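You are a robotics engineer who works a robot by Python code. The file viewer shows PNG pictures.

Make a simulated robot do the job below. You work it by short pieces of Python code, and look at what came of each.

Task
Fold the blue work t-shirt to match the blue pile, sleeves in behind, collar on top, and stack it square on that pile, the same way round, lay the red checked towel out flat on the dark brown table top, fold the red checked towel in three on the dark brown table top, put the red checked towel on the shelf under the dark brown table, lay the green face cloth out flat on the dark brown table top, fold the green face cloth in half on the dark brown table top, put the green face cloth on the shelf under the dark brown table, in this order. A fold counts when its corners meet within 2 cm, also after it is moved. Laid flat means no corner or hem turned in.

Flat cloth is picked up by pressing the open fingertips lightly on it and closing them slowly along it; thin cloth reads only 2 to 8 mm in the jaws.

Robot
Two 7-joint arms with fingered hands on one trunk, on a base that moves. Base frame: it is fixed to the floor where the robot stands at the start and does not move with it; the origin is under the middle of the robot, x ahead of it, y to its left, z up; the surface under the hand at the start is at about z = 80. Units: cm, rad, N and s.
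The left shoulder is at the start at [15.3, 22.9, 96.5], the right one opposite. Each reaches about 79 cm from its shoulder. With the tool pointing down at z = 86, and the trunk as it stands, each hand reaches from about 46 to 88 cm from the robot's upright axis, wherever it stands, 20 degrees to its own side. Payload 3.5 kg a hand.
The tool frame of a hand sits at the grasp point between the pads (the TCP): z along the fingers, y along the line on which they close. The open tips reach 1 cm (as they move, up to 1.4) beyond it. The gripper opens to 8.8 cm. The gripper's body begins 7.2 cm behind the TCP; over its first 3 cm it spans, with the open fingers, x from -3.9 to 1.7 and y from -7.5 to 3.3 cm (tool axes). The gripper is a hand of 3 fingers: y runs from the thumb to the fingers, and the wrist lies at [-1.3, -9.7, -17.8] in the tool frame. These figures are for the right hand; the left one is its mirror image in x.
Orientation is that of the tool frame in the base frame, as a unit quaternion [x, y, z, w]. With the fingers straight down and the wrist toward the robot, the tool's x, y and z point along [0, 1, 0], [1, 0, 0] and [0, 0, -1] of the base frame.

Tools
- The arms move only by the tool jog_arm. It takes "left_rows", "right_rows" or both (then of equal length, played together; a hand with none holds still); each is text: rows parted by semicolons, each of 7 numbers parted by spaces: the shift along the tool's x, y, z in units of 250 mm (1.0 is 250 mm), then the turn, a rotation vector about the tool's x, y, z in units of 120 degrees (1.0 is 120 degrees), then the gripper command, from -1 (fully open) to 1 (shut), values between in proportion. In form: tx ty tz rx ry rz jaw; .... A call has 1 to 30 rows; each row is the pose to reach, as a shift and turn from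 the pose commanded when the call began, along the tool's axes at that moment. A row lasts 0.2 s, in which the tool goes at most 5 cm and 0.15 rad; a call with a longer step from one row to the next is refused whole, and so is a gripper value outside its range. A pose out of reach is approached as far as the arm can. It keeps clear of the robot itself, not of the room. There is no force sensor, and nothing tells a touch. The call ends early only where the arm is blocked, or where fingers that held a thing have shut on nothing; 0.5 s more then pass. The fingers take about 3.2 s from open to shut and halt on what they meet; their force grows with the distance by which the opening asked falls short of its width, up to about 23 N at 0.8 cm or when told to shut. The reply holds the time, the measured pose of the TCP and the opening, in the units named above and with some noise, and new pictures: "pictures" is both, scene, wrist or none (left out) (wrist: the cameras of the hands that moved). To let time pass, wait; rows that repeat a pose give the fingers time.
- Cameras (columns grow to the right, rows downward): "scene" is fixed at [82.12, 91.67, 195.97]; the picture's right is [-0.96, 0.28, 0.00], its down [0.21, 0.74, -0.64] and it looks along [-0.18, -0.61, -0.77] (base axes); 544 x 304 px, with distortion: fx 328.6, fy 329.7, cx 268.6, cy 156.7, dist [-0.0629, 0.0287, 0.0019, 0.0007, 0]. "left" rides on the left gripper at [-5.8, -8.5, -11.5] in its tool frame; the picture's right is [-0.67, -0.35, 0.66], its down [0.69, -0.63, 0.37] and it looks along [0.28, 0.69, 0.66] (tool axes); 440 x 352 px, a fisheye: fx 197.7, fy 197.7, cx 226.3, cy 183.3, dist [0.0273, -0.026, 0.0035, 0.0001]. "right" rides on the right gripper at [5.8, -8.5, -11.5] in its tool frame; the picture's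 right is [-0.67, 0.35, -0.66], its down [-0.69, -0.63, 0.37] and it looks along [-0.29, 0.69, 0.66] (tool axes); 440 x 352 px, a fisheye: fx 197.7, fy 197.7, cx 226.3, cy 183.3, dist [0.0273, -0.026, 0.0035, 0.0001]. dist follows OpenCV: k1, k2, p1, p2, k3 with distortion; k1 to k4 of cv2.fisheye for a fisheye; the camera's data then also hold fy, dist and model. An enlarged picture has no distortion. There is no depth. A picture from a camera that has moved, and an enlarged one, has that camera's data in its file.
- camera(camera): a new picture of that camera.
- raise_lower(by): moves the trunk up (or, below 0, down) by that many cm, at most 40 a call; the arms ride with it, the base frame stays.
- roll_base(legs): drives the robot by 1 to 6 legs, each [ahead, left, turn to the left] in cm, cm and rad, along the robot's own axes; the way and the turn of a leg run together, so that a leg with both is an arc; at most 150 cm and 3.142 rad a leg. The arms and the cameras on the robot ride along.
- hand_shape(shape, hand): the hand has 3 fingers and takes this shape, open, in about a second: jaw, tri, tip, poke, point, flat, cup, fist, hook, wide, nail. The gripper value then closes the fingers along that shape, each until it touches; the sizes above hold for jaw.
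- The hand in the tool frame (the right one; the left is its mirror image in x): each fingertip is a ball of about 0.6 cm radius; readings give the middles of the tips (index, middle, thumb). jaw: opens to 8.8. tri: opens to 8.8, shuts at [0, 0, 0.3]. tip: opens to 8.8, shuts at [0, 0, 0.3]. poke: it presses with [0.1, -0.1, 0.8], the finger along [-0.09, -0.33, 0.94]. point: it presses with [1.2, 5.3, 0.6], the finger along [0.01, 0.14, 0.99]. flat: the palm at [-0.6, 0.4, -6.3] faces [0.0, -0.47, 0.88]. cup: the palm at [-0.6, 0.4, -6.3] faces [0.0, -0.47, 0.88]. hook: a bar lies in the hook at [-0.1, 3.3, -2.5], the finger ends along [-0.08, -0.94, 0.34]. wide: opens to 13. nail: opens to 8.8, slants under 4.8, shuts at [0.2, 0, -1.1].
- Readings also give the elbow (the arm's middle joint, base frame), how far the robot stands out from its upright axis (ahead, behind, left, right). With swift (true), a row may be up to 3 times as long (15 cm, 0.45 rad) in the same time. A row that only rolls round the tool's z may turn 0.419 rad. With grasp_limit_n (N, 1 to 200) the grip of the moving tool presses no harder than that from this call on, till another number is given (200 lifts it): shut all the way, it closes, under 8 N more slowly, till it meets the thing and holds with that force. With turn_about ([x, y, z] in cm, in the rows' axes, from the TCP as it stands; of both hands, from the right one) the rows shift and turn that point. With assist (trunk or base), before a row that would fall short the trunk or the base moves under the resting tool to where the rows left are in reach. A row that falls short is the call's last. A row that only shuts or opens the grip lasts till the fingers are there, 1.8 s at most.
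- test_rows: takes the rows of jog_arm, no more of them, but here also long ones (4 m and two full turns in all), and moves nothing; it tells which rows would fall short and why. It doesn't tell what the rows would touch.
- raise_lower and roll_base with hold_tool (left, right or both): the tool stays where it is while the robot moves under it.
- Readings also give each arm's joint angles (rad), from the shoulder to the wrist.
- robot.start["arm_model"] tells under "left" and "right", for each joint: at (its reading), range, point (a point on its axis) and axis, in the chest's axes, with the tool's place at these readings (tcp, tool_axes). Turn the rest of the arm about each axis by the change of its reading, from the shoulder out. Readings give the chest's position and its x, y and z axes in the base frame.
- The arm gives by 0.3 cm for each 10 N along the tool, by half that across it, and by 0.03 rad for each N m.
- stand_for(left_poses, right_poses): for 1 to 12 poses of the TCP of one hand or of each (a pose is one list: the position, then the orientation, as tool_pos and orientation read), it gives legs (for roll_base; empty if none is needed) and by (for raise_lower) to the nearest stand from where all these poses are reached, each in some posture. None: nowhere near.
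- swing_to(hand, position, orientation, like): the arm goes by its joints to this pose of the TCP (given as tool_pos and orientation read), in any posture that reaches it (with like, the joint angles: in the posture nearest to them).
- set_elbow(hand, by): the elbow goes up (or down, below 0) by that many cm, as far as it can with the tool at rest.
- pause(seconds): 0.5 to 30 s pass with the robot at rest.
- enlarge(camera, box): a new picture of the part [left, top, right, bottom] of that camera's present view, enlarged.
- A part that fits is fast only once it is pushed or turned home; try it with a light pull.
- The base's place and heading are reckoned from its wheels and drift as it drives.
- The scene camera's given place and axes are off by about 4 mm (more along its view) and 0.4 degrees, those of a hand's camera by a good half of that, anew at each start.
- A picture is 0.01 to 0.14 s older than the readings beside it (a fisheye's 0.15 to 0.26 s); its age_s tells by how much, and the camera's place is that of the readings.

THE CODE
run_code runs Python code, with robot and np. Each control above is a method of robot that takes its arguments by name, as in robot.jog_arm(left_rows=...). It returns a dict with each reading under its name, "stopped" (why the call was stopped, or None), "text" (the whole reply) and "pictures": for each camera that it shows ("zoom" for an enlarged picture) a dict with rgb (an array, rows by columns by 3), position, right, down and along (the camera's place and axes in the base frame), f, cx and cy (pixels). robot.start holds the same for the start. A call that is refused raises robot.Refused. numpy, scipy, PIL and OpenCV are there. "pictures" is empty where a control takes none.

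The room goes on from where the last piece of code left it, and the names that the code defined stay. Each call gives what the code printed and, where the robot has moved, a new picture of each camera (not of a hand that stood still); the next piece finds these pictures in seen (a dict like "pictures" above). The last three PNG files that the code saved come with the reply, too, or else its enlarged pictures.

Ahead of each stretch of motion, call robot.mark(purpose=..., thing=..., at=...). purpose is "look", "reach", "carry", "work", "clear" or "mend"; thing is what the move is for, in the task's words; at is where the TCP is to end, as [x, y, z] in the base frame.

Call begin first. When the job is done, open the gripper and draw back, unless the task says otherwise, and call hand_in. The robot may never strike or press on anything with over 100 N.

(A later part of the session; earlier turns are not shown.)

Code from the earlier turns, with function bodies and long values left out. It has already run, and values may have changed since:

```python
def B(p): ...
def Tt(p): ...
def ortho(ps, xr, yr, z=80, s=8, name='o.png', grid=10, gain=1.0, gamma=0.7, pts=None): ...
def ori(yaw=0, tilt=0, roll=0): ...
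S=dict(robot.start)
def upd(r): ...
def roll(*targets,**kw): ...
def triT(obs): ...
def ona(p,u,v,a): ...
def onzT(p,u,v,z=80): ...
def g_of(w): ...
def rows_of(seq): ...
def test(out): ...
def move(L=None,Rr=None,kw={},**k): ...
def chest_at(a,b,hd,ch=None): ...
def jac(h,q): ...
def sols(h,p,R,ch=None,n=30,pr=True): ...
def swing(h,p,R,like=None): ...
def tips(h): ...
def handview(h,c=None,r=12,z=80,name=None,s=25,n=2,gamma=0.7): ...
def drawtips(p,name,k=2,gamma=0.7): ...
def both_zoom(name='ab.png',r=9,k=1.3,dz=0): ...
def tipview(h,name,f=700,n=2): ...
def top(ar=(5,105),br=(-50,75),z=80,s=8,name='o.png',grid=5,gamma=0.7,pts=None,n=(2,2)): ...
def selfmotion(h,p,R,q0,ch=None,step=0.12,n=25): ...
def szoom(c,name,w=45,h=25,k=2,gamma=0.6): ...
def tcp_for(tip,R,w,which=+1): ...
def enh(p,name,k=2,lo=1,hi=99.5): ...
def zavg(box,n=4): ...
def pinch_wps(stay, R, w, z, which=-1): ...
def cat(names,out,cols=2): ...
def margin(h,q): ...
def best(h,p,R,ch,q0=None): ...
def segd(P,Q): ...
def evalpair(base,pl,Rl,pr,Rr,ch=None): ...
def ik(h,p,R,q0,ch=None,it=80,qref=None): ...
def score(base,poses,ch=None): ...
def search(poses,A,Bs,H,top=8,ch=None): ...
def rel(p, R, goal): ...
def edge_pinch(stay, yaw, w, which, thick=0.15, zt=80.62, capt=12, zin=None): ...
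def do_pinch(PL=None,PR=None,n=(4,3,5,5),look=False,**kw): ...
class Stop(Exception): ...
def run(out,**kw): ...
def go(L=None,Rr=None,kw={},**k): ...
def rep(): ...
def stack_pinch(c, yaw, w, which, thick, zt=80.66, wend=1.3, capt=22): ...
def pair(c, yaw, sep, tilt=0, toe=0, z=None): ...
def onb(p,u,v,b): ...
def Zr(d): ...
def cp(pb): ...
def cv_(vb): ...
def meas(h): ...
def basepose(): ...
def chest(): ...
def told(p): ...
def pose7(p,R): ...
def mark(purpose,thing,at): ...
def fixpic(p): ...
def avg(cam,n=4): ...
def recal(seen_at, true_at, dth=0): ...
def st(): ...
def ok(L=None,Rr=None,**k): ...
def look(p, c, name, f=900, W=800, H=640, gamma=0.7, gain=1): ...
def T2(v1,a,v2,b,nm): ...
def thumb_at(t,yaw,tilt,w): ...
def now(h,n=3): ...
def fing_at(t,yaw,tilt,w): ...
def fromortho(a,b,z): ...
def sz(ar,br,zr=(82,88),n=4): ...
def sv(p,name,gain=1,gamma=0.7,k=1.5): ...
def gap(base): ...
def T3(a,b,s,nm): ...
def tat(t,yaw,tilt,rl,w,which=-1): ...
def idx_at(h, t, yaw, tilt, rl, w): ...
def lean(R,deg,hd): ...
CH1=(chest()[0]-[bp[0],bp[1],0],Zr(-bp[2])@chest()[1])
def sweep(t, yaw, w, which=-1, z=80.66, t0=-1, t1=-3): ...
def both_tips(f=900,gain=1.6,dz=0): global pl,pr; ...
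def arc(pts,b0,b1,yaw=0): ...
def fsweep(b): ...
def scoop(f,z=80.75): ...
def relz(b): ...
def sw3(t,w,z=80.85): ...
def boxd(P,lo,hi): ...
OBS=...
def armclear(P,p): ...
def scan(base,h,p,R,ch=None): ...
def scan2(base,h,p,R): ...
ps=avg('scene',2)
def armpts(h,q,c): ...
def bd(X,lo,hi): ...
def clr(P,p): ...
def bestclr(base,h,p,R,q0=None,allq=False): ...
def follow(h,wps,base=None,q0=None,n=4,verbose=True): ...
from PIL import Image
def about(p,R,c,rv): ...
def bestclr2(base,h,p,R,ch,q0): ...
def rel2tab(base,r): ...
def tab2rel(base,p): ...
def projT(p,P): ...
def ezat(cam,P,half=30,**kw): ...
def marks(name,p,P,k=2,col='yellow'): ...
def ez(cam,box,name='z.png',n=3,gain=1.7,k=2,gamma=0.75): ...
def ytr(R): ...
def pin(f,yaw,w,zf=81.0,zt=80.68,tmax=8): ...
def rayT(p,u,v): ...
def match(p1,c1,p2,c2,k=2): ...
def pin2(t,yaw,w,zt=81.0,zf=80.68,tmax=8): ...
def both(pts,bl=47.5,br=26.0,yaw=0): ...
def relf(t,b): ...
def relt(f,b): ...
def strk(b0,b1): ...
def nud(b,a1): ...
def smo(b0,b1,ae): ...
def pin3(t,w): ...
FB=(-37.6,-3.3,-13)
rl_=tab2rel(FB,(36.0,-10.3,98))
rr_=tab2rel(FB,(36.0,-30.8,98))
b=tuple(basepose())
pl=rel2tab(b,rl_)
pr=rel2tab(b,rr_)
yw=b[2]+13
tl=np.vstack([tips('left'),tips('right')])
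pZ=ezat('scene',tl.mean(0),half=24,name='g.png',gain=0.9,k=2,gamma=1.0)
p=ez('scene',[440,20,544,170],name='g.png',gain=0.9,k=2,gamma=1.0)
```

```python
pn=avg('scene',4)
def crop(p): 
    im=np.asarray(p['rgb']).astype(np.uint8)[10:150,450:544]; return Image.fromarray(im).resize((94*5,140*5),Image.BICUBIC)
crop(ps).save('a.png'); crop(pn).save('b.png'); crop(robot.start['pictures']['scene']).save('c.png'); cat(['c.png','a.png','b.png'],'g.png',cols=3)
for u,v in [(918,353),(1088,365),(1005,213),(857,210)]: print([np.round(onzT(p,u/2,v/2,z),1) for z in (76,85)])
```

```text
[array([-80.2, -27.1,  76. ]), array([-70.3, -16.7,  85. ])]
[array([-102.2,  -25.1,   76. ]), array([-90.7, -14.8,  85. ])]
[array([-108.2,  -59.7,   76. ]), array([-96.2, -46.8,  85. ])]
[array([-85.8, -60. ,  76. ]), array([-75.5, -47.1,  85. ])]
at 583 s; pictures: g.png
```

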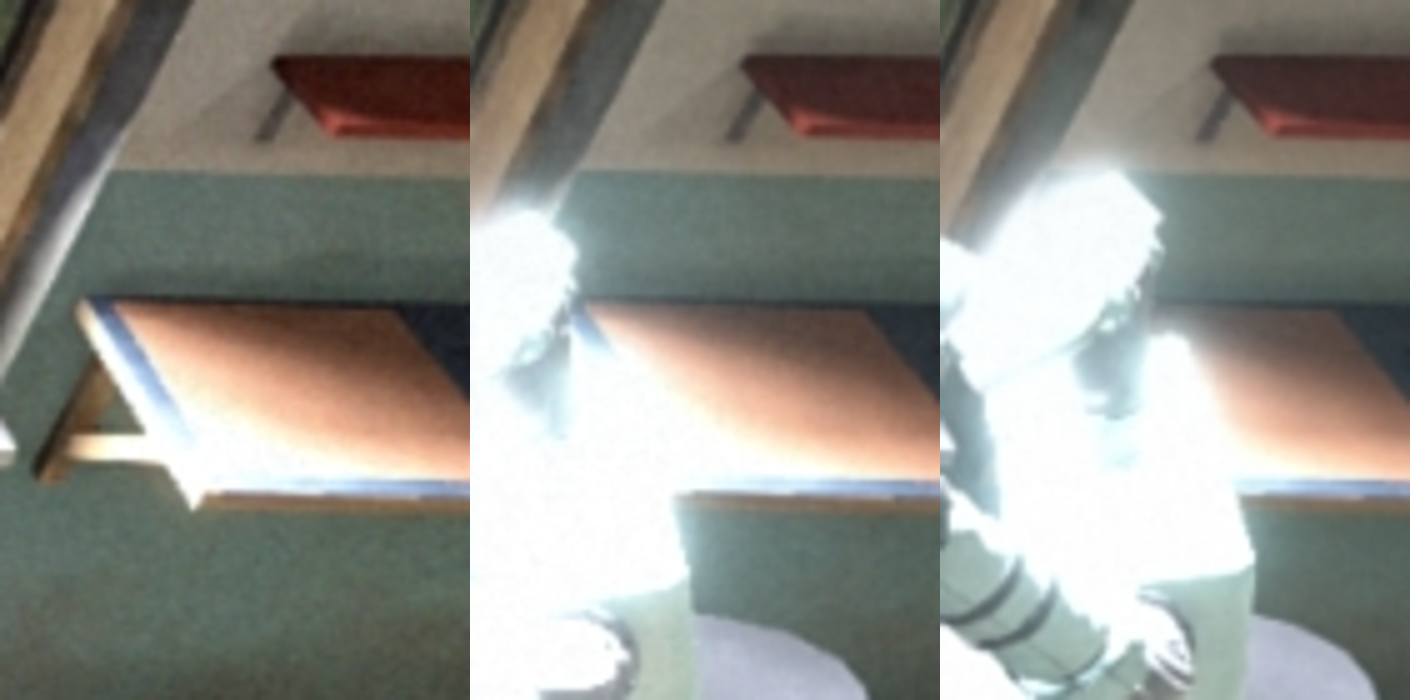

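```python
c=tl.mean(0); recal(c,c+[-0.25,0.4,0],0)
b=basepose(); roll((b[0]+1.5,b[1],b[2]))
upd(robot.raise_lower(by=-4))
rep(); print(basepose(),S['chest position'],S['trunk travel left (down, up)'],S['stopped'])
bl_,br_=meas('left')[0][1],meas('right')[0][1]
q=follow('left',[((16.5,bl_,86),ori(0,12)),((16.3,bl_-0.5,70),ori(0,20)),((17,bl_-1,51.5),ori(0,25))])
q=follow('right',[((16.5,br_,86),ori(0,12)),((16.3,br_-0.5,70),ori(0,20)),((17,br_-1,51.5),ori(0,25))])
```

```text
roll [[1.46, 0.34, 0.0]] stopped None base [-56.1   1.6 -12.8]
   left [17.46 -5.32 94.19] cmd z 0.00 ytr [ 0.6 10.1  0.2] tipz [94.   94.16 94.09] [[-0.41, 0.87, 0.35], [0.81, 1.0, 0.21], [0.01, -0.64, -0.01]] w 1.09
   right [ 17.76 -25.84  94.23] cmd z 0.00 ytr [ 0.4 10.   0.1] tipz [94.15 94.19 94.12] [[0.38, 0.97, 0.25], [-1.01, 1.16, 0.24], [0.11, -0.47, 0.03]] w 1.12
[-56.09864755   1.5566822  -12.81071781] [-40.42, 9.94, 89.81] [-1.2, 44.3] None
left [16.5 -5.3 86. ] e0.0 m0.58 clr 7.4 palm:shirt elb [-4. 24. 99.] [ 2.29  0.93 -1.41  1.6   1.58 -1.77  1.98]
left [16.3 -5.8 70. ] e0.0 m0.71 clr 6.4 palm:shirt elb [-3. 23. 91.] [ 2.03  0.85 -1.58  1.73  1.09 -1.68  2.29]
left [17.  -6.3 51.5] e0.0 m0.51 clr 9.8 palm:table elb [-4. 18. 79.] [ 1.73  0.58 -1.75  1.36  0.62 -1.48  2.49]
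right [ 16.5 -25.8  86. ] e0.0 m0.94 clr 7.4 palm:shirt elb [-18. -42.  89.] [ 1.87  0.87 -0.76  1.44  1.39 -1.61  1.13]
right [ 16.3 -26.3  70. ] e0.0 m0.91 clr 5.3 up:win elb [-22. -44.  79.] [ 1.49  0.87 -0.81  1.61  0.86 -1.2   1.19]
right [ 17.  -26.8  51.5] e0.0 m0.95 clr 4.9 up:sill elb [-25. -40.  70.] [ 1.23  0.64 -0.86  1.25  0.19 -0.67  1.26]
at 586 s; pictures: scene, right, left
```

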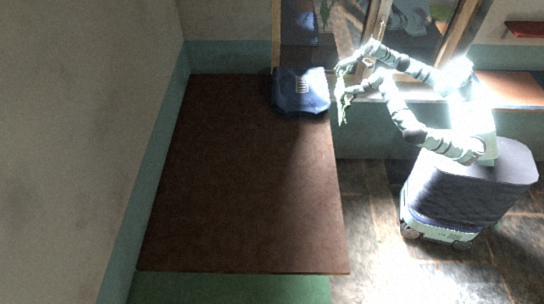

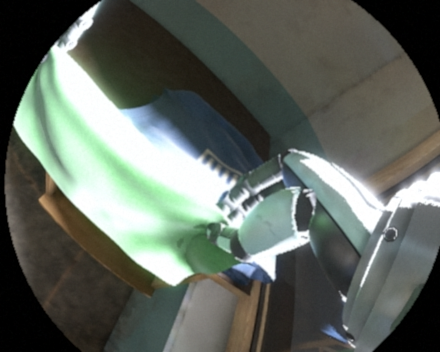

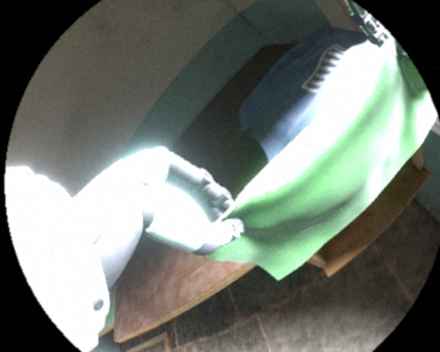

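```python
r=go(L=[((16.3,-5.3,86),ori(0,12),0),((16.2,-5.8,70),ori(0,20),0),((17,-6.3,51.5),ori(0,25),0)],
     Rr=[((16.3,-25.8,86),ori(0,12),0),((16.2,-26.3,70),ori(0,20),0),((17,-26.8,51.5),ori(0,25),0)],v=4.0,kw=dict(grasp_limit_n=10))
rep()
for h in ['left','right']: print(h, np.round(Tt(cp(S[h+'_elbow'])),1), S[h+'_joint angles'])
vl=avg('left',3); vr=avg('right',3)
ortho([vl],(15,72),(-48,8),z=46.7,s=12,name='a.png',grid=5,gain=1.8)
ortho([vr],(15,72),(-48,8),z=46.7,s=12,name='b.png',grid=5,gain=1.8)
cat(['a.png','b.png'],'c.png')
```

```text
11 rows; err {'left': array([ 0.1 , -0.1 , -0.29]), 'right': array([ 0.21, -0.13, -0.32])} w {'left': 1.09, 'right': 1.12}
   left [17.1  -6.4  51.21] cmd z 51.50 ytr [-0.1 24.8 -0.1] tipz [51.26 51.44 50.95] [[-0.41, 0.87, 0.35], [0.81, 1.0, 0.21], [0.01, -0.64, -0.01]] w 1.09
   right [ 17.21 -26.93  51.18] cmd z 51.50 ytr [-0.1 24.9  0.1] tipz [51.36 51.39 50.96] [[0.38, 0.97, 0.25], [-1.08, 1.14, 0.29], [0.11, -0.47, 0.03]] w 1.12
left [-4.6 18.5 79.6] [1.721, 0.597, -1.733, 1.37, 0.607, -1.475, 2.477]
right [-24.9 -39.9  69.9] [1.232, 0.632, -0.853, 1.243, 0.19, -0.679, 1.253]
at 592 s; pictures: scene, right, left, c.png
```

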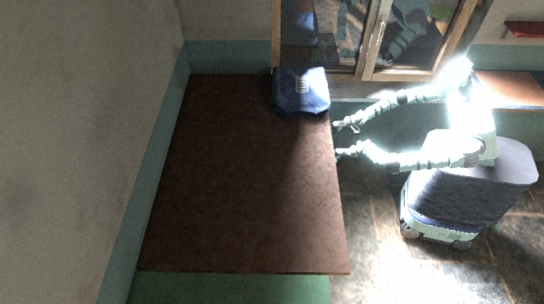

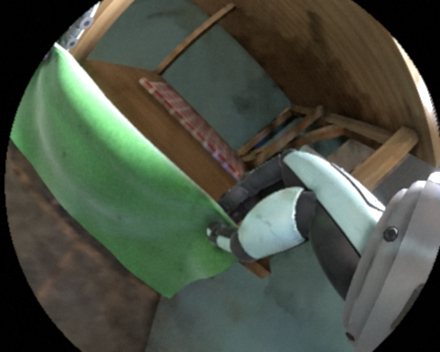

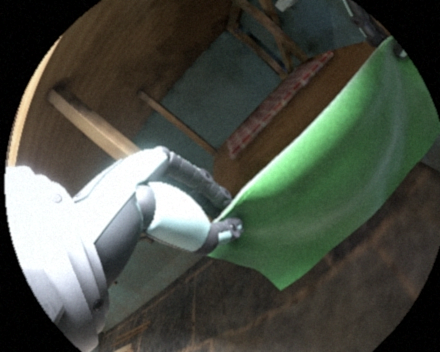

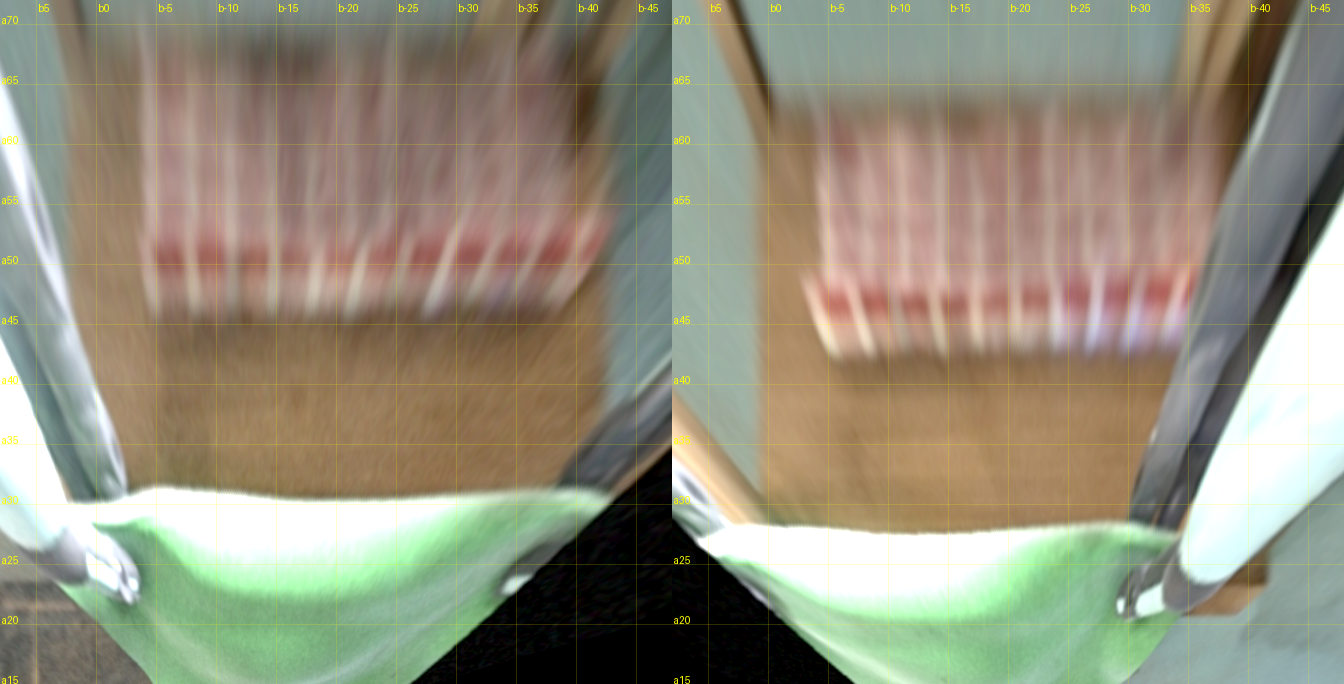

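```python
upd(robot.set_elbow(hand='left',by=-6.5))
upd(robot.set_elbow(hand='right',by=3))
for h in ['left','right']: print(h, np.round(Tt(cp(S[h+'_elbow'])),1))
b=basepose()
roll((b[0]+3,b[1]-3.0,b[2]),(b[0]+17.5,b[1]-3.8,b[2]))
rep()
for h in ['left','right']: print(h, np.round(Tt(cp(S[h+'_elbow'])),1))
vl=avg('left',3); vr=avg('right',3)
sv(vl,'l.png',gain=1.8,k=2); sv(vr,'r.png',gain=1.8,k=2)
```

```text
left [-7.4 21.  73.3]
right [-23.6 -41.   72.5]
roll [[3.59, -2.26, 0.0], [14.32, 2.44, 0.0]] stopped stopped in leg 2: the robot was blocked; the commanded pose is now the measured one base [-53.2  -1.7 -13. ]
   left [19.93 -9.28 51.19] cmd z 0.00 ytr [-0.2 24.7  0. ] tipz [51.23 51.42 50.93] [[-0.41, 0.87, 0.35], [0.81, 1.0, 0.21], [0.01, -0.64, -0.01]] w 1.09
   right [ 20.12 -29.56  51.32] cmd z 0.00 ytr [-0.2 25.   0.1] tipz [51.5  51.54 51.09] [[0.38, 0.97, 0.25], [-1.08, 1.14, 0.29], [0.11, -0.47, 0.03]] w 1.12
left [-4.6 18.1 73.3]
right [-20.6 -43.8  72.5]
at 596 s; pictures: scene, right, left, l.png, r.png
```

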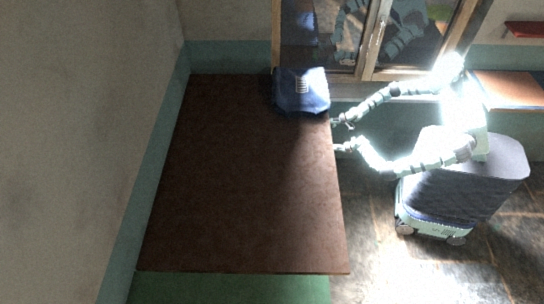

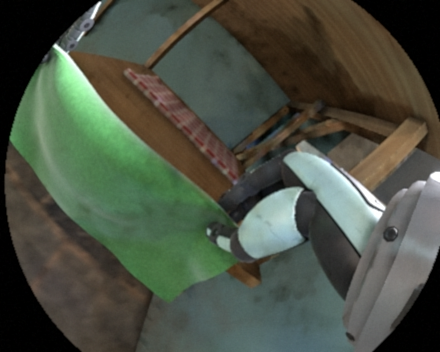

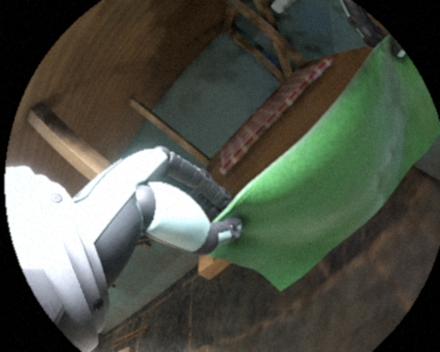

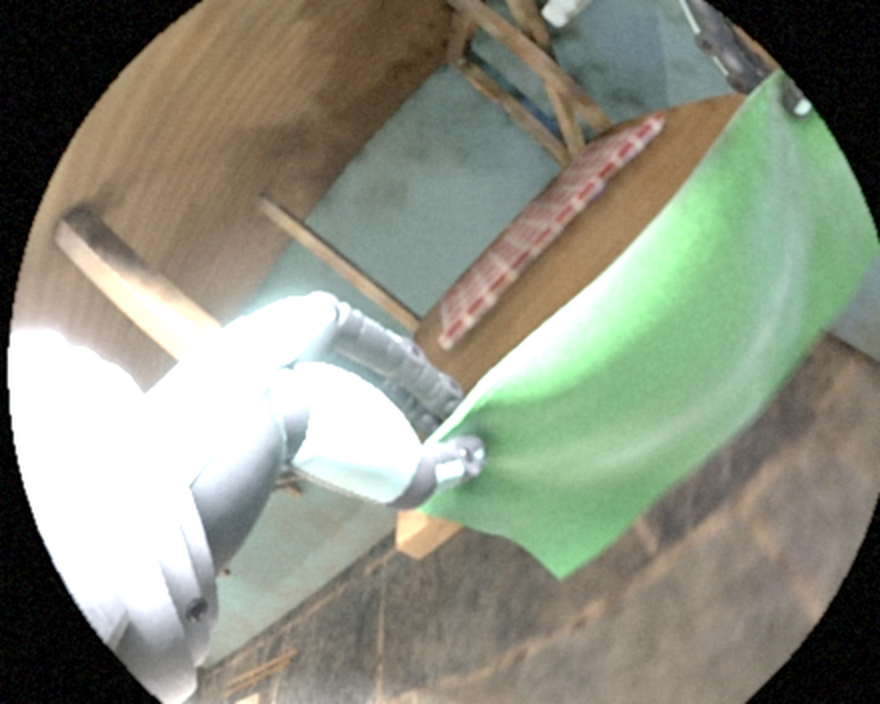

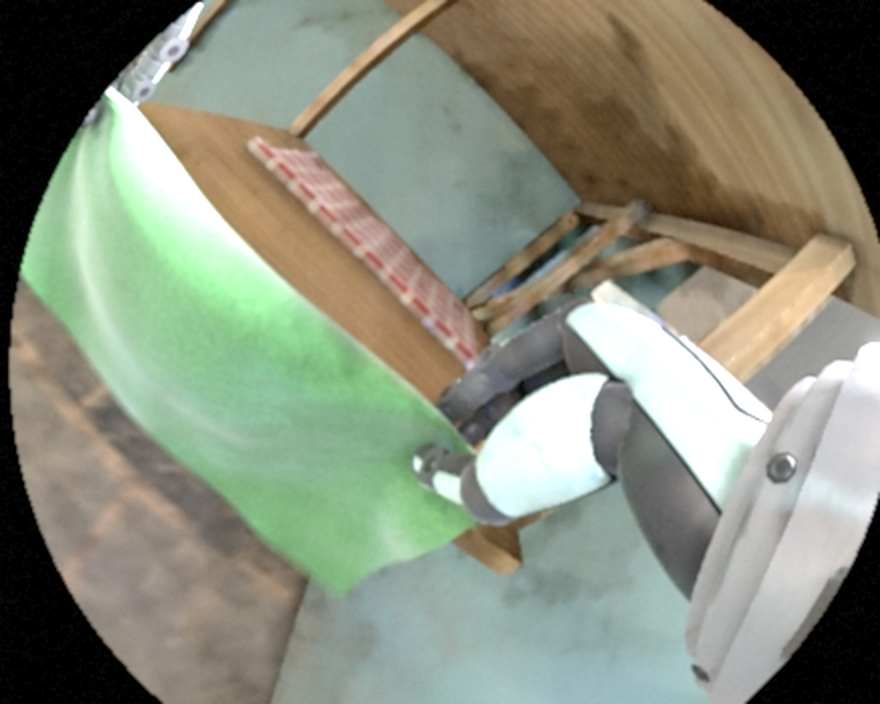

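```python
print(S['stopped'], S['stands out'], S['left_joint angles'], S['right_joint angles'])
pn=avg('scene',3)
pS2=ez('scene',[325,50,475,135],name='a.png',gain=0.9,k=2,gamma=1.0)
look(vr,(35,-50,62),'b.png',f=350,W=900,H=640,gain=1.5)
look(vl,(30,-50,62),'c.png',f=600,W=900,H=640,gain=1.5)
```

```text
stopped in leg 2: the robot was blocked; the commanded pose is now the measured one [81.0, 26.0, 36.0, 41.0] [1.45, 0.583, -1.304, 1.368, 0.386, -1.497, 2.18] [1.333, 0.696, -1.063, 1.248, 0.164, -0.689, 1.484]
at 599 s; pictures: a.png, b.png, c.png
```

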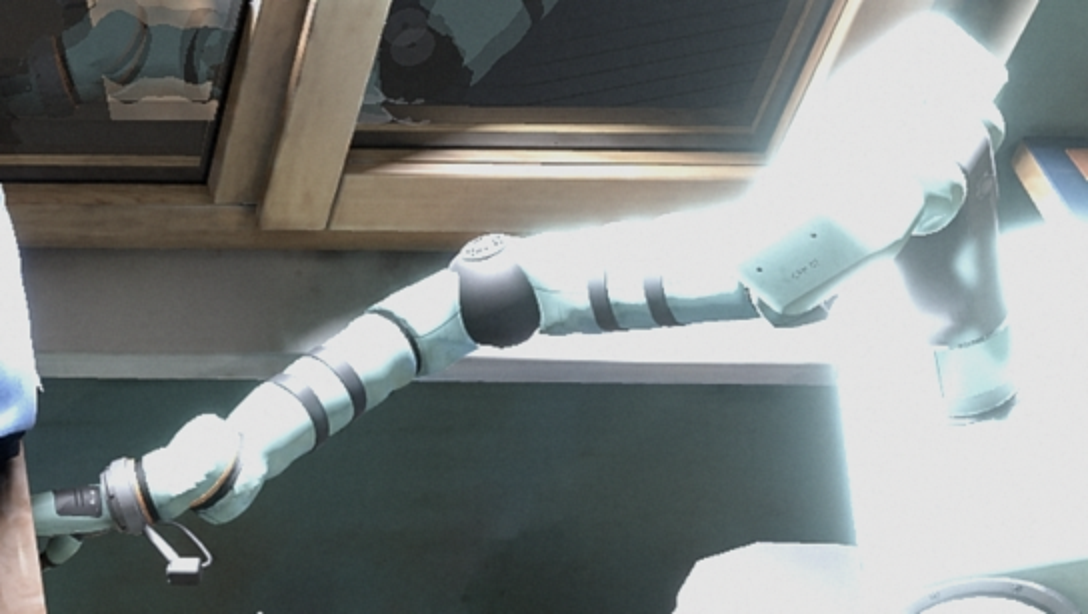

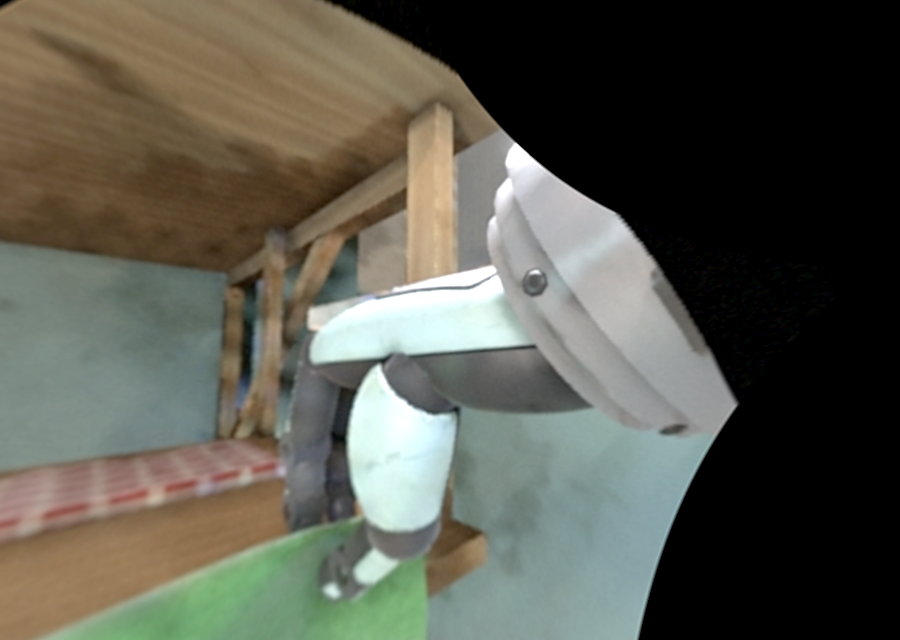

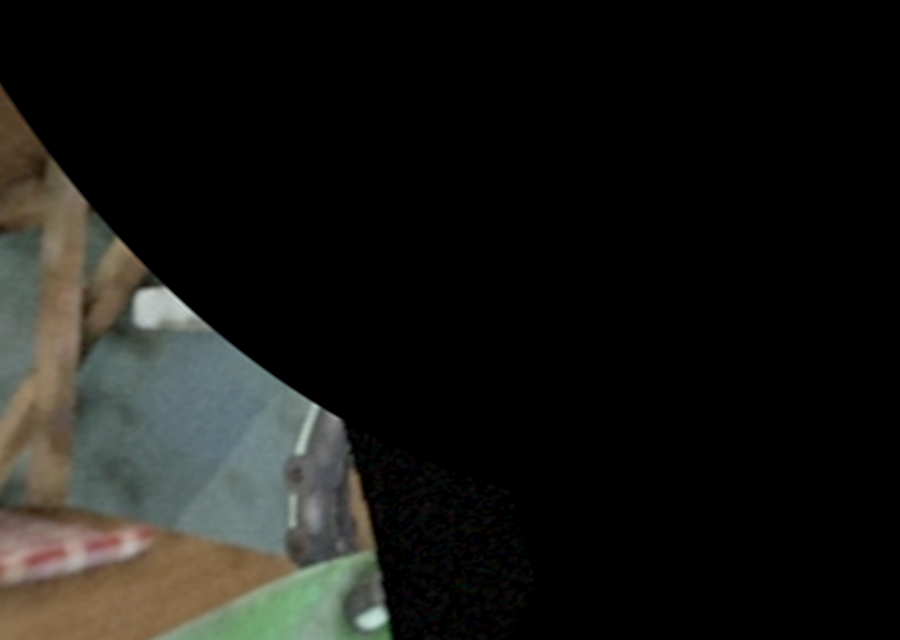

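```python
pa_=ez('right',[280,125,330,175],name='a.png',gain=1.5,k=1.5); pb_=ez('left',[255,0,305,50],name='b.png',gain=1.5,k=1.5); cat(['a.png','b.png'],'c.png')
for z in (60,62,63,64,65,66): print(z,np.round(onzT(pS2,600/2,364/2,z),1),np.round(onzT(pS2,600/2,384/2,z),1))
c=chest(); q=np.array(S['right_joint angles']); p,R=meas('right')[:2]
q2,e,er,P=ik('right',p,R,q,c); print(np.round(P,1))
```

```text
60 [-34.5 -48.8  60. ] [-33.8 -46.1  60. ]
62 [-33.2 -46.5  62. ] [-32.5 -43.8  62. ]
63 [-32.6 -45.3  63. ] [-31.9 -42.7  63. ]
64 [-31.9 -44.1  64. ] [-31.3 -41.5  64. ]
65 [-31.3 -42.9  65. ] [-30.6 -40.3  65. ]
66 [-30.7 -41.8  66. ] [-30.  -39.2  66. ]
[[-41.9 -21.6  88.1]
 [-41.  -28.2  88.5]
 [-35.4 -33.4  83.7]
 [-20.4 -43.4  72.4]
 [-11.9 -41.   68.6]
 [  3.8 -30.8  63.3]
 [  8.7 -30.8  60.8]]
at 599 s; pictures: c.png
```

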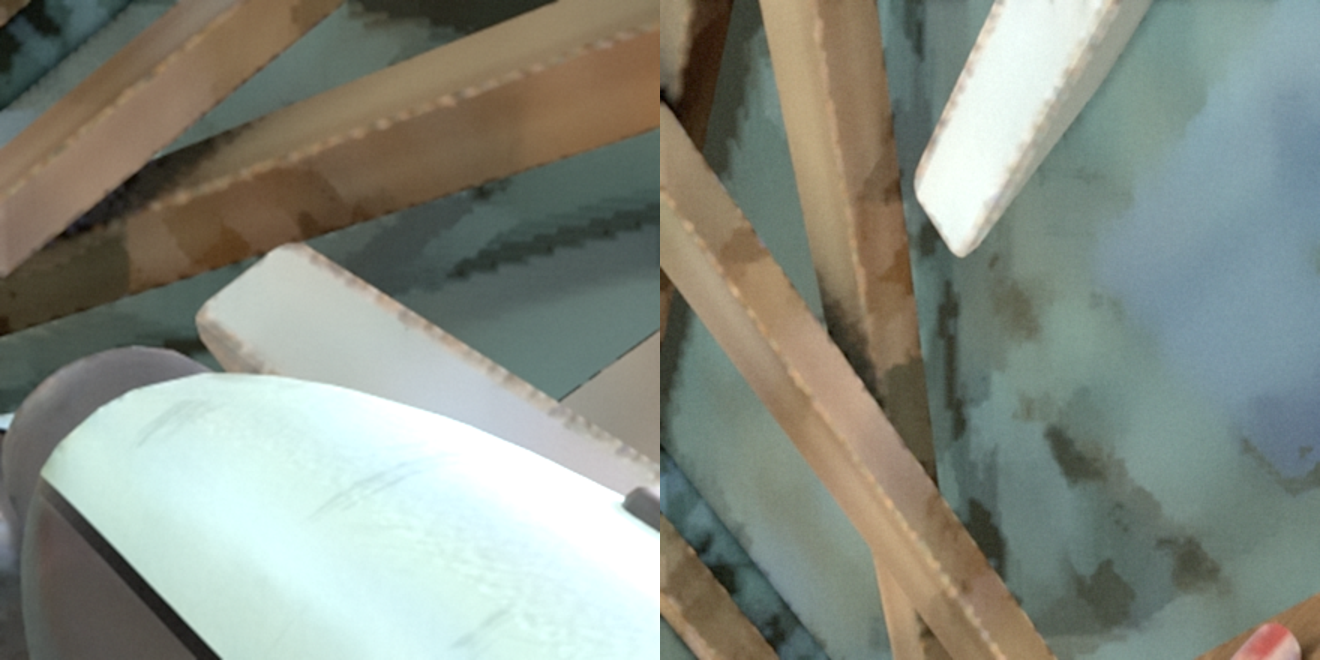

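```python
def ray3(p,u,v):
    o=Tt(np.array(p['position'],float)); d=np.array(p['along'])+np.array(p['right'])*(u-p['cx'])/p['f']+np.array(p['down'])*(v-p['cy'])/p['f']
    d=Tt(np.array(p['position'],float)+d)-o; return o,d/np.linalg.norm(d)
def tri2(r1,r2):
    (o1,d1),(o2,d2)=r1,r2; A=np.array([d1,-d2]).T; t=np.linalg.lstsq(A,o2-o1,rcond=None)[0]; return o1+t[0]*d1,o2+t[1]*d2
print(tri2(ray3(pa_,288/1.5,240/1.5),ray3(pb_,(912-660)/1.5,188/1.5)))
print(tri2(ray3(pa_,193/1.5,315/1.5),ray3(pb_,(962-660)/1.5,260/1.5)))
o,d=ray3(pa_,288/1.5,240/1.5)
for bb in (-40,-42,-44,-46): print(np.round(o+d*(bb-o[1])/d[1],1))
o,d=ray3(pa_,620/1.5,440/1.5)
for bb in (-40,-42,-44,-46): print(np.round(o+d*(bb-o[1])/d[1],1))
def edge_d(P,eb,ez_):
    X=np.vstack([P[i]+np.linspace(0,1,20)[:,None]*(P[i+1]-P[i]) for i in (2,3,4)])
    return bd(X,[-100,-100,ez_-3],[60,eb,ez_]).min()
cT=chest_at(-37.6,-3.35,-12.94,CH1); qT,e,er,PT=ik('right',np.array([36.57,-31.32,50.9]),ori(0,25),np.array([1.389,0.693,-1.161,1.196,0.143,-0.658,1.567]),cT)
print(np.round(PT[3:6],1))
for eb,z in [(-44.1,64),(-42.9,65)]: print(edge_d(P,eb,z),edge_d(PT,eb,z))
```

```text
(array([ 60.4920679 , -44.89340625,  65.20075499]), array([ 60.458039  , -44.8860804 ,  65.47290854]))
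(array([ 60.21312865, -44.82401398,  62.39003082]), array([ 60.19534141, -44.81830021,  62.63147261]))
[ 48.3 -40.   63.5]
[ 53.3 -42.   64.2]
[ 58.3 -44.   64.9]
[ 63.3 -46.   65.6]
[ 35.2 -40.   63.6]
[ 38.6 -42.   64.3]
[ 42. -44.  65.]
[ 45.4 -46.   65.7]
[[ -3.5 -44.9  73.4]
 [  4.8 -42.6  69.3]
 [ 20.3 -32.6  62.9]]
5.5583897380922815 5.259152290242355
4.078584348692211 3.767082835029793
at 599 s; pictures: none, as the robot has not moved
```

```python
OBS['sill']=([-60,-100,62],[60.5,-43.2,65.2])
mark('mend','green face cloth',(20,-20,51.2))
upd(robot.set_elbow(hand='right',by=6))
c=chest(); q=np.array(S['right_joint angles']); p,R=meas('right')[:2]
q2,e,er,P=ik('right',p,R,q,c); print(np.round(P[3:6],1),edge_d(P,-43.2,65.2))
print(clr(P+[15,-0.5,0],p+[15,-0.5,0]))
rep()
mark('carry','green face cloth',(36.3,-20,48.9))
b=basepose()
roll((b[0]+14.5,b[1]-0.3,b[2]))
rep()
for h in ['left','right']: print(h, np.round(Tt(cp(S[h+'_elbow'])),1))
vl=avg('left',3); vr=avg('right',3)
sv(vl,'l.png',gain=1.8,k=2); sv(vr,'r.png',gain=1.8,k=2)
ortho([vl],(20,55),(-48,8),z=47.7,s=12,name='a.png',grid=5,gain=1.8)
ortho([vr],(20,55),(-48,8),z=47.7,s=12,name='b.png',grid=5,gain=1.8)
cat(['a.png','b.png'],'c.png')
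```

```text
[[-17.2 -43.8  78. ]
 [ -9.5 -41.3  73. ]
 [  3.8 -30.8  63.3]] 7.017829932949697
(np.float64(3.155471084802934), 'fore:sill')
   left [19.92 -9.29 51.2 ] cmd z 0.00 ytr [-0.2 24.7  0. ] tipz [51.24 51.43 50.94] [[-0.41, 0.87, 0.35], [0.81, 1.0, 0.21], [0.01, -0.64, -0.01]] w 1.09
   right [ 20.11 -29.59  51.33] cmd z 0.00 ytr [-0.2 25.1 -0. ] tipz [51.52 51.55 51.1 ] [[0.38, 0.97, 0.25], [-1.08, 1.14, 0.29], [0.11, -0.47, 0.03]] w 1.12
roll [[14.2, 2.97, 0.0]] stopped None base [-38.7  -1.8 -12.7]
   left [34.39 -9.69 51.24] cmd z 0.00 ytr [-0.2 24.7  0. ] tipz [51.28 51.47 50.98] [[-0.41, 0.87, 0.35], [0.81, 1.0, 0.21], [0.01, -0.64, -0.01]] w 1.09
   right [ 34.58 -29.97  51.37] cmd z 0.00 ytr [-0.2 25.   0.1] tipz [51.55 51.59 51.14] [[0.38, 0.97, 0.25], [-1.08, 1.14, 0.29], [0.11, -0.47, 0.03]] w 1.12
left [ 9.9 17.7 73.3]
right [ -3.1 -44.5  78.3]
at 602 s; pictures: scene, right, left, l.png, r.png, c.png
```

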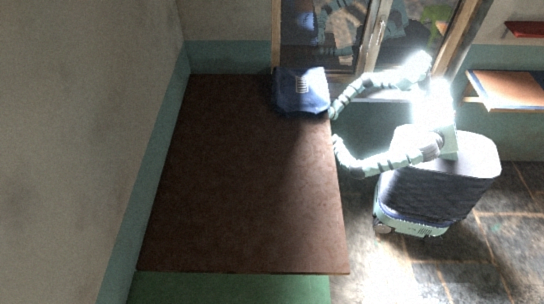

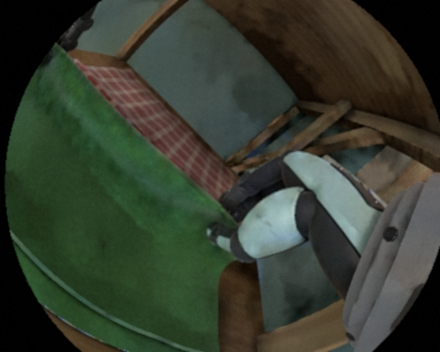

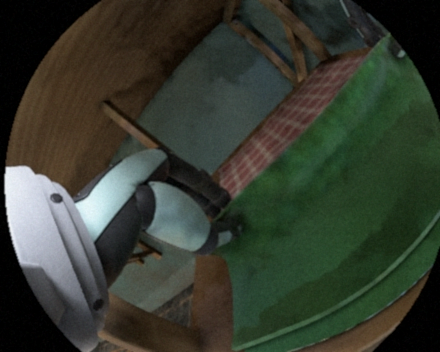

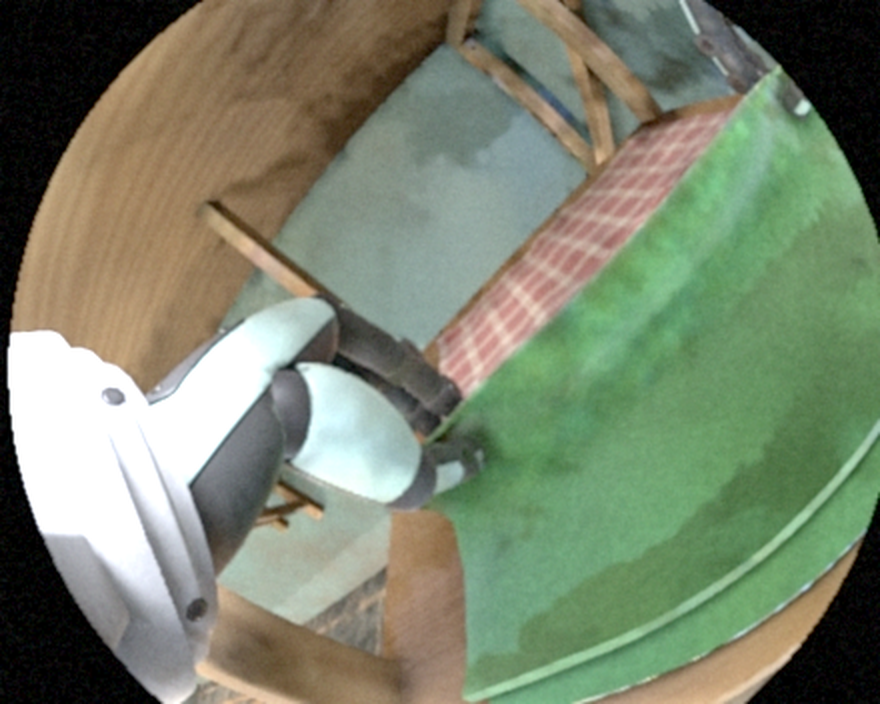

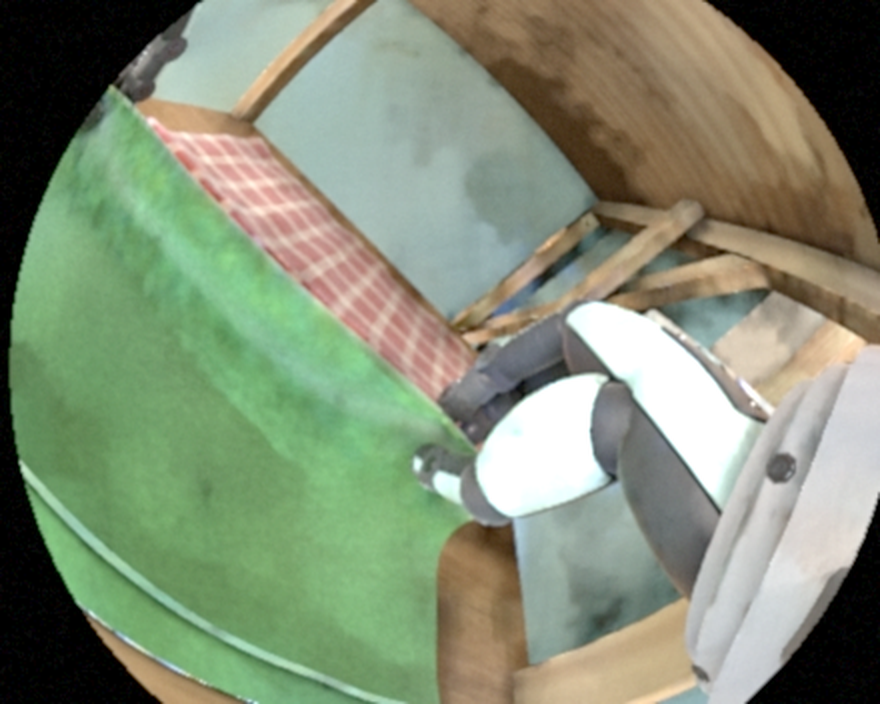

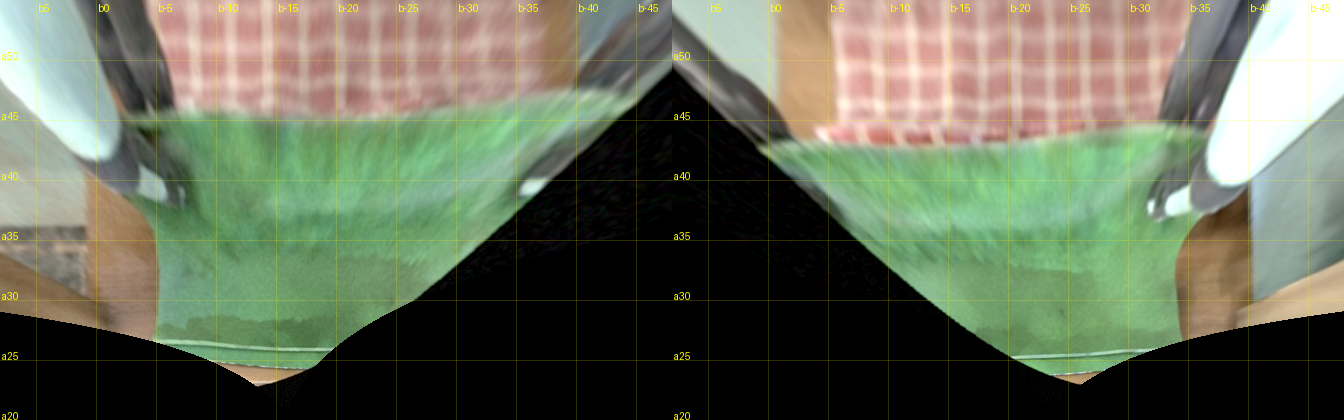

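```python
b=tuple(basepose())
for h,bb in [('left',-9.7),('right',-30.0)]:
    q=follow(h,[((30,bb,57),ori(0,22)),((26,bb,59.6),ori(0,18)),((26,bb,57.2),ori(0,18)),((30,bb,54.5),ori(0,22)),((35.5,bb,48.7),ori(0,25))])
pA=ezat('left',(25.5,-8,47.5),half=45,name='a.png',gain=2,k=1.5); pB=ezat('right',(25.5,-31,47.5),half=45,name='b.png',gain=2,k=1.5); cat(['a.png','b.png'],'c.png')
```

```text
left [30.  -9.7 57. ] e0.0 m0.83 clr 3.9 palm:postL elb [10. 20. 74.] [ 1.43  0.64 -1.18  1.66  0.58 -1.8   2.18]
left [26.  -9.7 59.6] e0.0 m0.68 clr 4.7 palm:postL elb [10. 20. 73.] [ 1.39  0.64 -1.09  1.83  0.75 -2.02  2.21]
left [26.  -9.7 57.2] e0.0 m0.69 clr 5.9 wr:table elb [10. 20. 72.] [ 1.38  0.63 -1.14  1.79  0.68 -1.95  2.22]
left [30.  -9.7 54.5] e0.0 m0.77 clr 4.4 palm:postL elb [10. 19. 73.] [ 1.41  0.62 -1.23  1.6   0.52 -1.73  2.19]
left [35.5 -9.7 48.7] e0.0 m0.81 clr 3.5 wr:postL elb [10. 16. 72.] [ 1.45  0.51 -1.35  1.21  0.32 -1.39  2.2 ]
right [ 30. -30.  57.] e0.0 m0.89 clr 0.7 up:win elb [ -4. -49.  83.] [ 1.66  0.98 -1.55  1.62  0.35 -0.88  1.91]
right [ 26.  -30.   59.6] e0.0 m0.68 clr -1.3 up:win elb [ -6. -51.  86.] [ 1.72  1.09 -1.57  1.83  0.52 -0.99  1.88]
right [ 26.  -30.   57.2] e0.0 m0.69 clr -1.2 up:win elb [ -6. -50.  84.] [ 1.67  1.06 -1.57  1.79  0.45 -0.97  1.91]
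right [ 30.  -30.   54.5] e0.0 m0.78 clr -0.4 up:win elb [ -4. -48.  81.] [ 1.61  0.94 -1.55  1.56  0.28 -0.86  1.94]
right [ 35.5 -30.   48.7] e0.0 m1.01 clr 2.5 up:win elb [ -2. -42.  76.] [ 1.54  0.68 -1.52  1.08  0.   -0.6   1.99]
at 602 s; pictures: c.png
```

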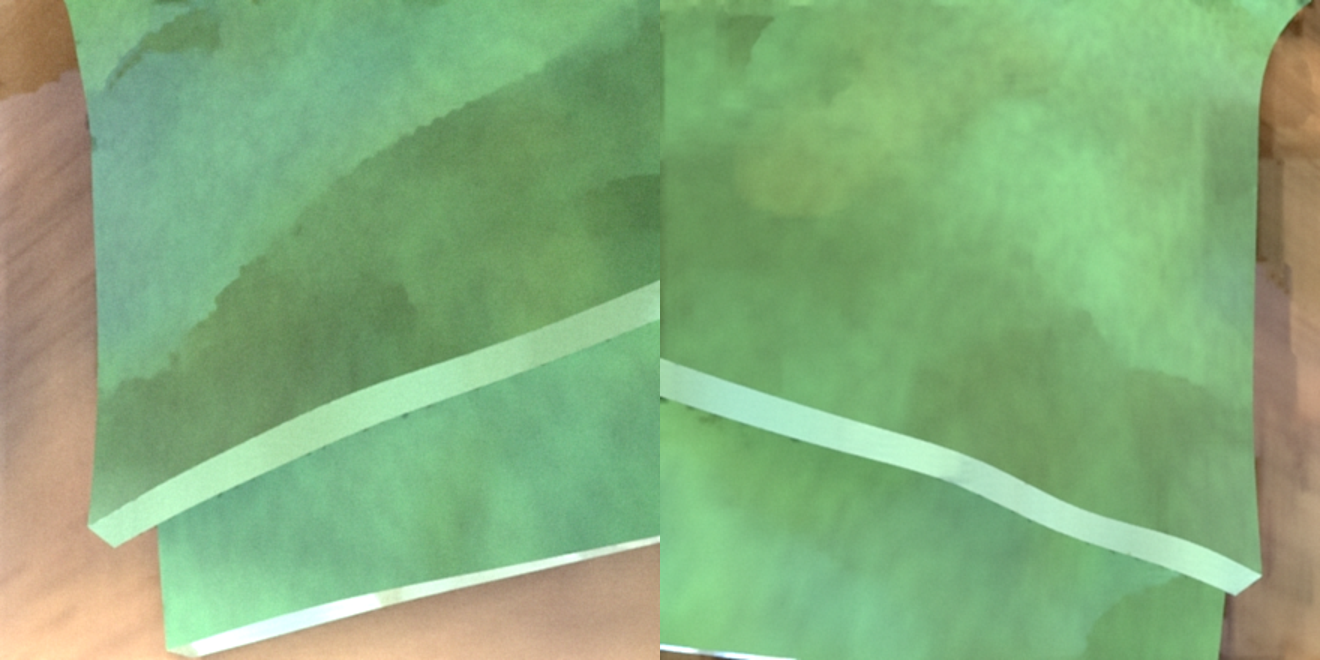

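```python
pb=np.array(onzT(pA,178/1.5,650/1.5,47.1)); print('left bottom',np.round(pb,2))
for db in (0,-0.25,-0.5): print(np.round(onb(pA,101/1.5,535/1.5,pb[1]+db),2))
pB2=ezat('right',(24.8,-33.3,47.5),half=30,name='b.png',gain=2,k=1.5); pA2=ezat('left',(24.8,-6,47.5),half=30,name='a.png',gain=2,k=1.5); cat(['a.png','b.png'],'c.png')
print(np.round(onzT(pB,(1222-660)/1.5,650/1.5,47.1),2))
print([np.round(onzT(pB,(1247-660)/1.5,585/1.5,z),2) for z in (47.6,48,48.5)])
```

```text
left bottom [25.46 -5.55 47.1 ]
[26.23 -5.55 48.29]
[26.12 -5.8  48.54]
[26.01 -6.05 48.79]
[ 25.54 -34.69  47.1 ]
[array([ 25.99, -34.57,  47.6 ]), array([ 25.83, -34.17,  48.  ]), array([ 25.65, -33.67,  48.5 ])]
at 602 s; pictures: c.png
```

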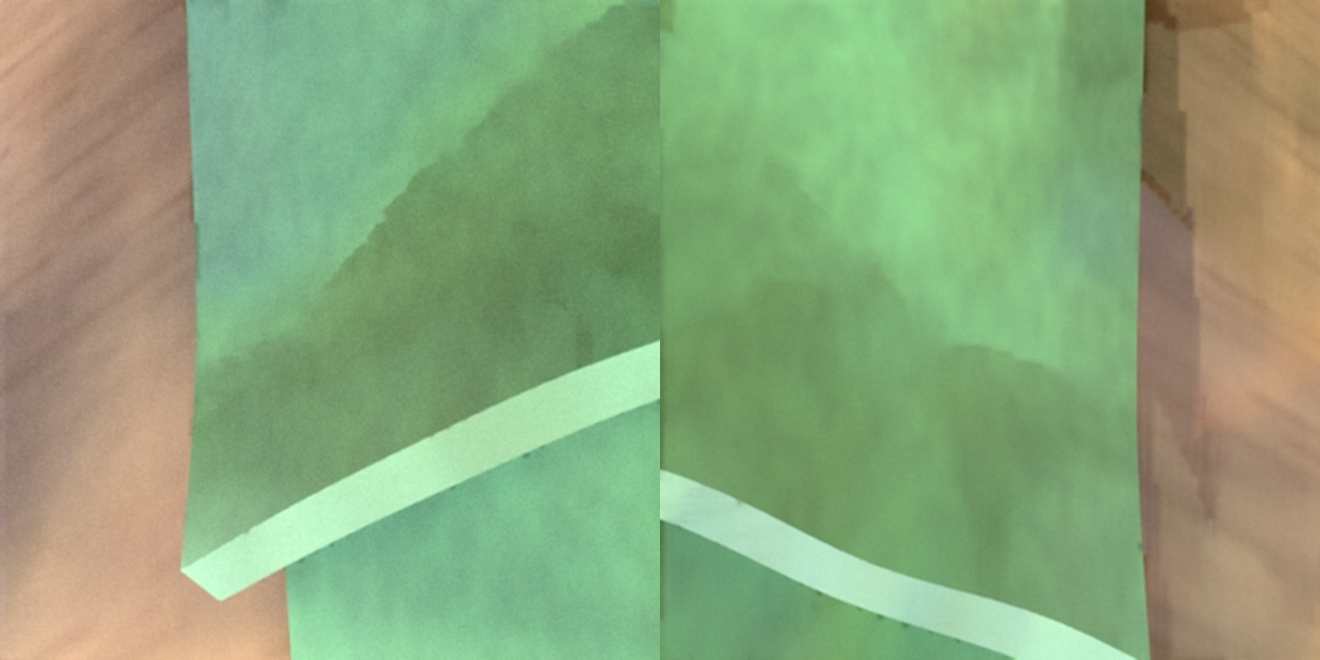

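```python
r=go(L=[((35.3,-9.7,48.8),ori(0,25),0)],Rr=[((35.4,-30.0,48.8),ori(0,25),0)],ns=[3],kw=dict(grasp_limit_n=10))
rep()
tl_=tips('left')[2]; tr_=tips('right')[2]
mark('clear','green face cloth',(37.4,-20,49.7))
r=go(L=[tat((tl_[0],-9.7,48.5),0,22,0,2.3),tat((tl_[0],-9.7,48.5),0,20,0,4.5)],Rr=[tat((tr_[0],-30,48.5),0,22,0,2.3),tat((tr_[0],-30,48.5),0,20,0,4.5)],ns=[3,3])
rep()
vl=avg('left',3); vr=avg('right',3)
sv(vl,'l.png',gain=1.8,k=2); sv(vr,'r.png',gain=1.8,k=2)
```

```text
3 rows; err {'left': array([-0.04,  0.  ,  0.07]), 'right': array([-0.01, -0.04, -0.03])} w {'left': 1.09, 'right': 1.12}
   left [35.26 -9.7  48.87] cmd z 48.80 ytr [-0.2 25.2  0.1] tipz [48.92 49.11 48.61] [[-0.41, 0.87, 0.35], [0.81, 1.0, 0.21], [0.01, -0.64, -0.01]] w 1.09
   right [ 35.39 -30.04  48.77] cmd z 48.80 ytr [-0.2 25.   0.1] tipz [48.95 48.99 48.54] [[0.38, 0.97, 0.25], [-1.08, 1.14, 0.29], [0.11, -0.47, 0.03]] w 1.12
6 rows; err {'left': array([-0.05,  0.03,  0.05]), 'right': array([-0.07, -0.01, -0.01])} w {'left': 4.76, 'right': 4.45}
   left [37.24 -9.67 49.77] cmd z 49.72 ytr [-0.2 20.2 -0. ] tipz [50.47 50.44 48.37] [[-0.52, 2.75, 0.27], [0.99, 2.81, 0.32], [0.06, -3.09, 0.36]] w 4.76
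   right [ 37.52 -30.01  49.71] cmd z 49.72 ytr [ 0.2 20.2 -0.4] tipz [50.33 50.32 48.41] [[0.45, 2.8, 0.37], [-1.02, 2.93, 0.44], [-0.01, -2.91, 0.31]] w 4.45
at 605 s; pictures: scene, right, left, l.png, r.png
```

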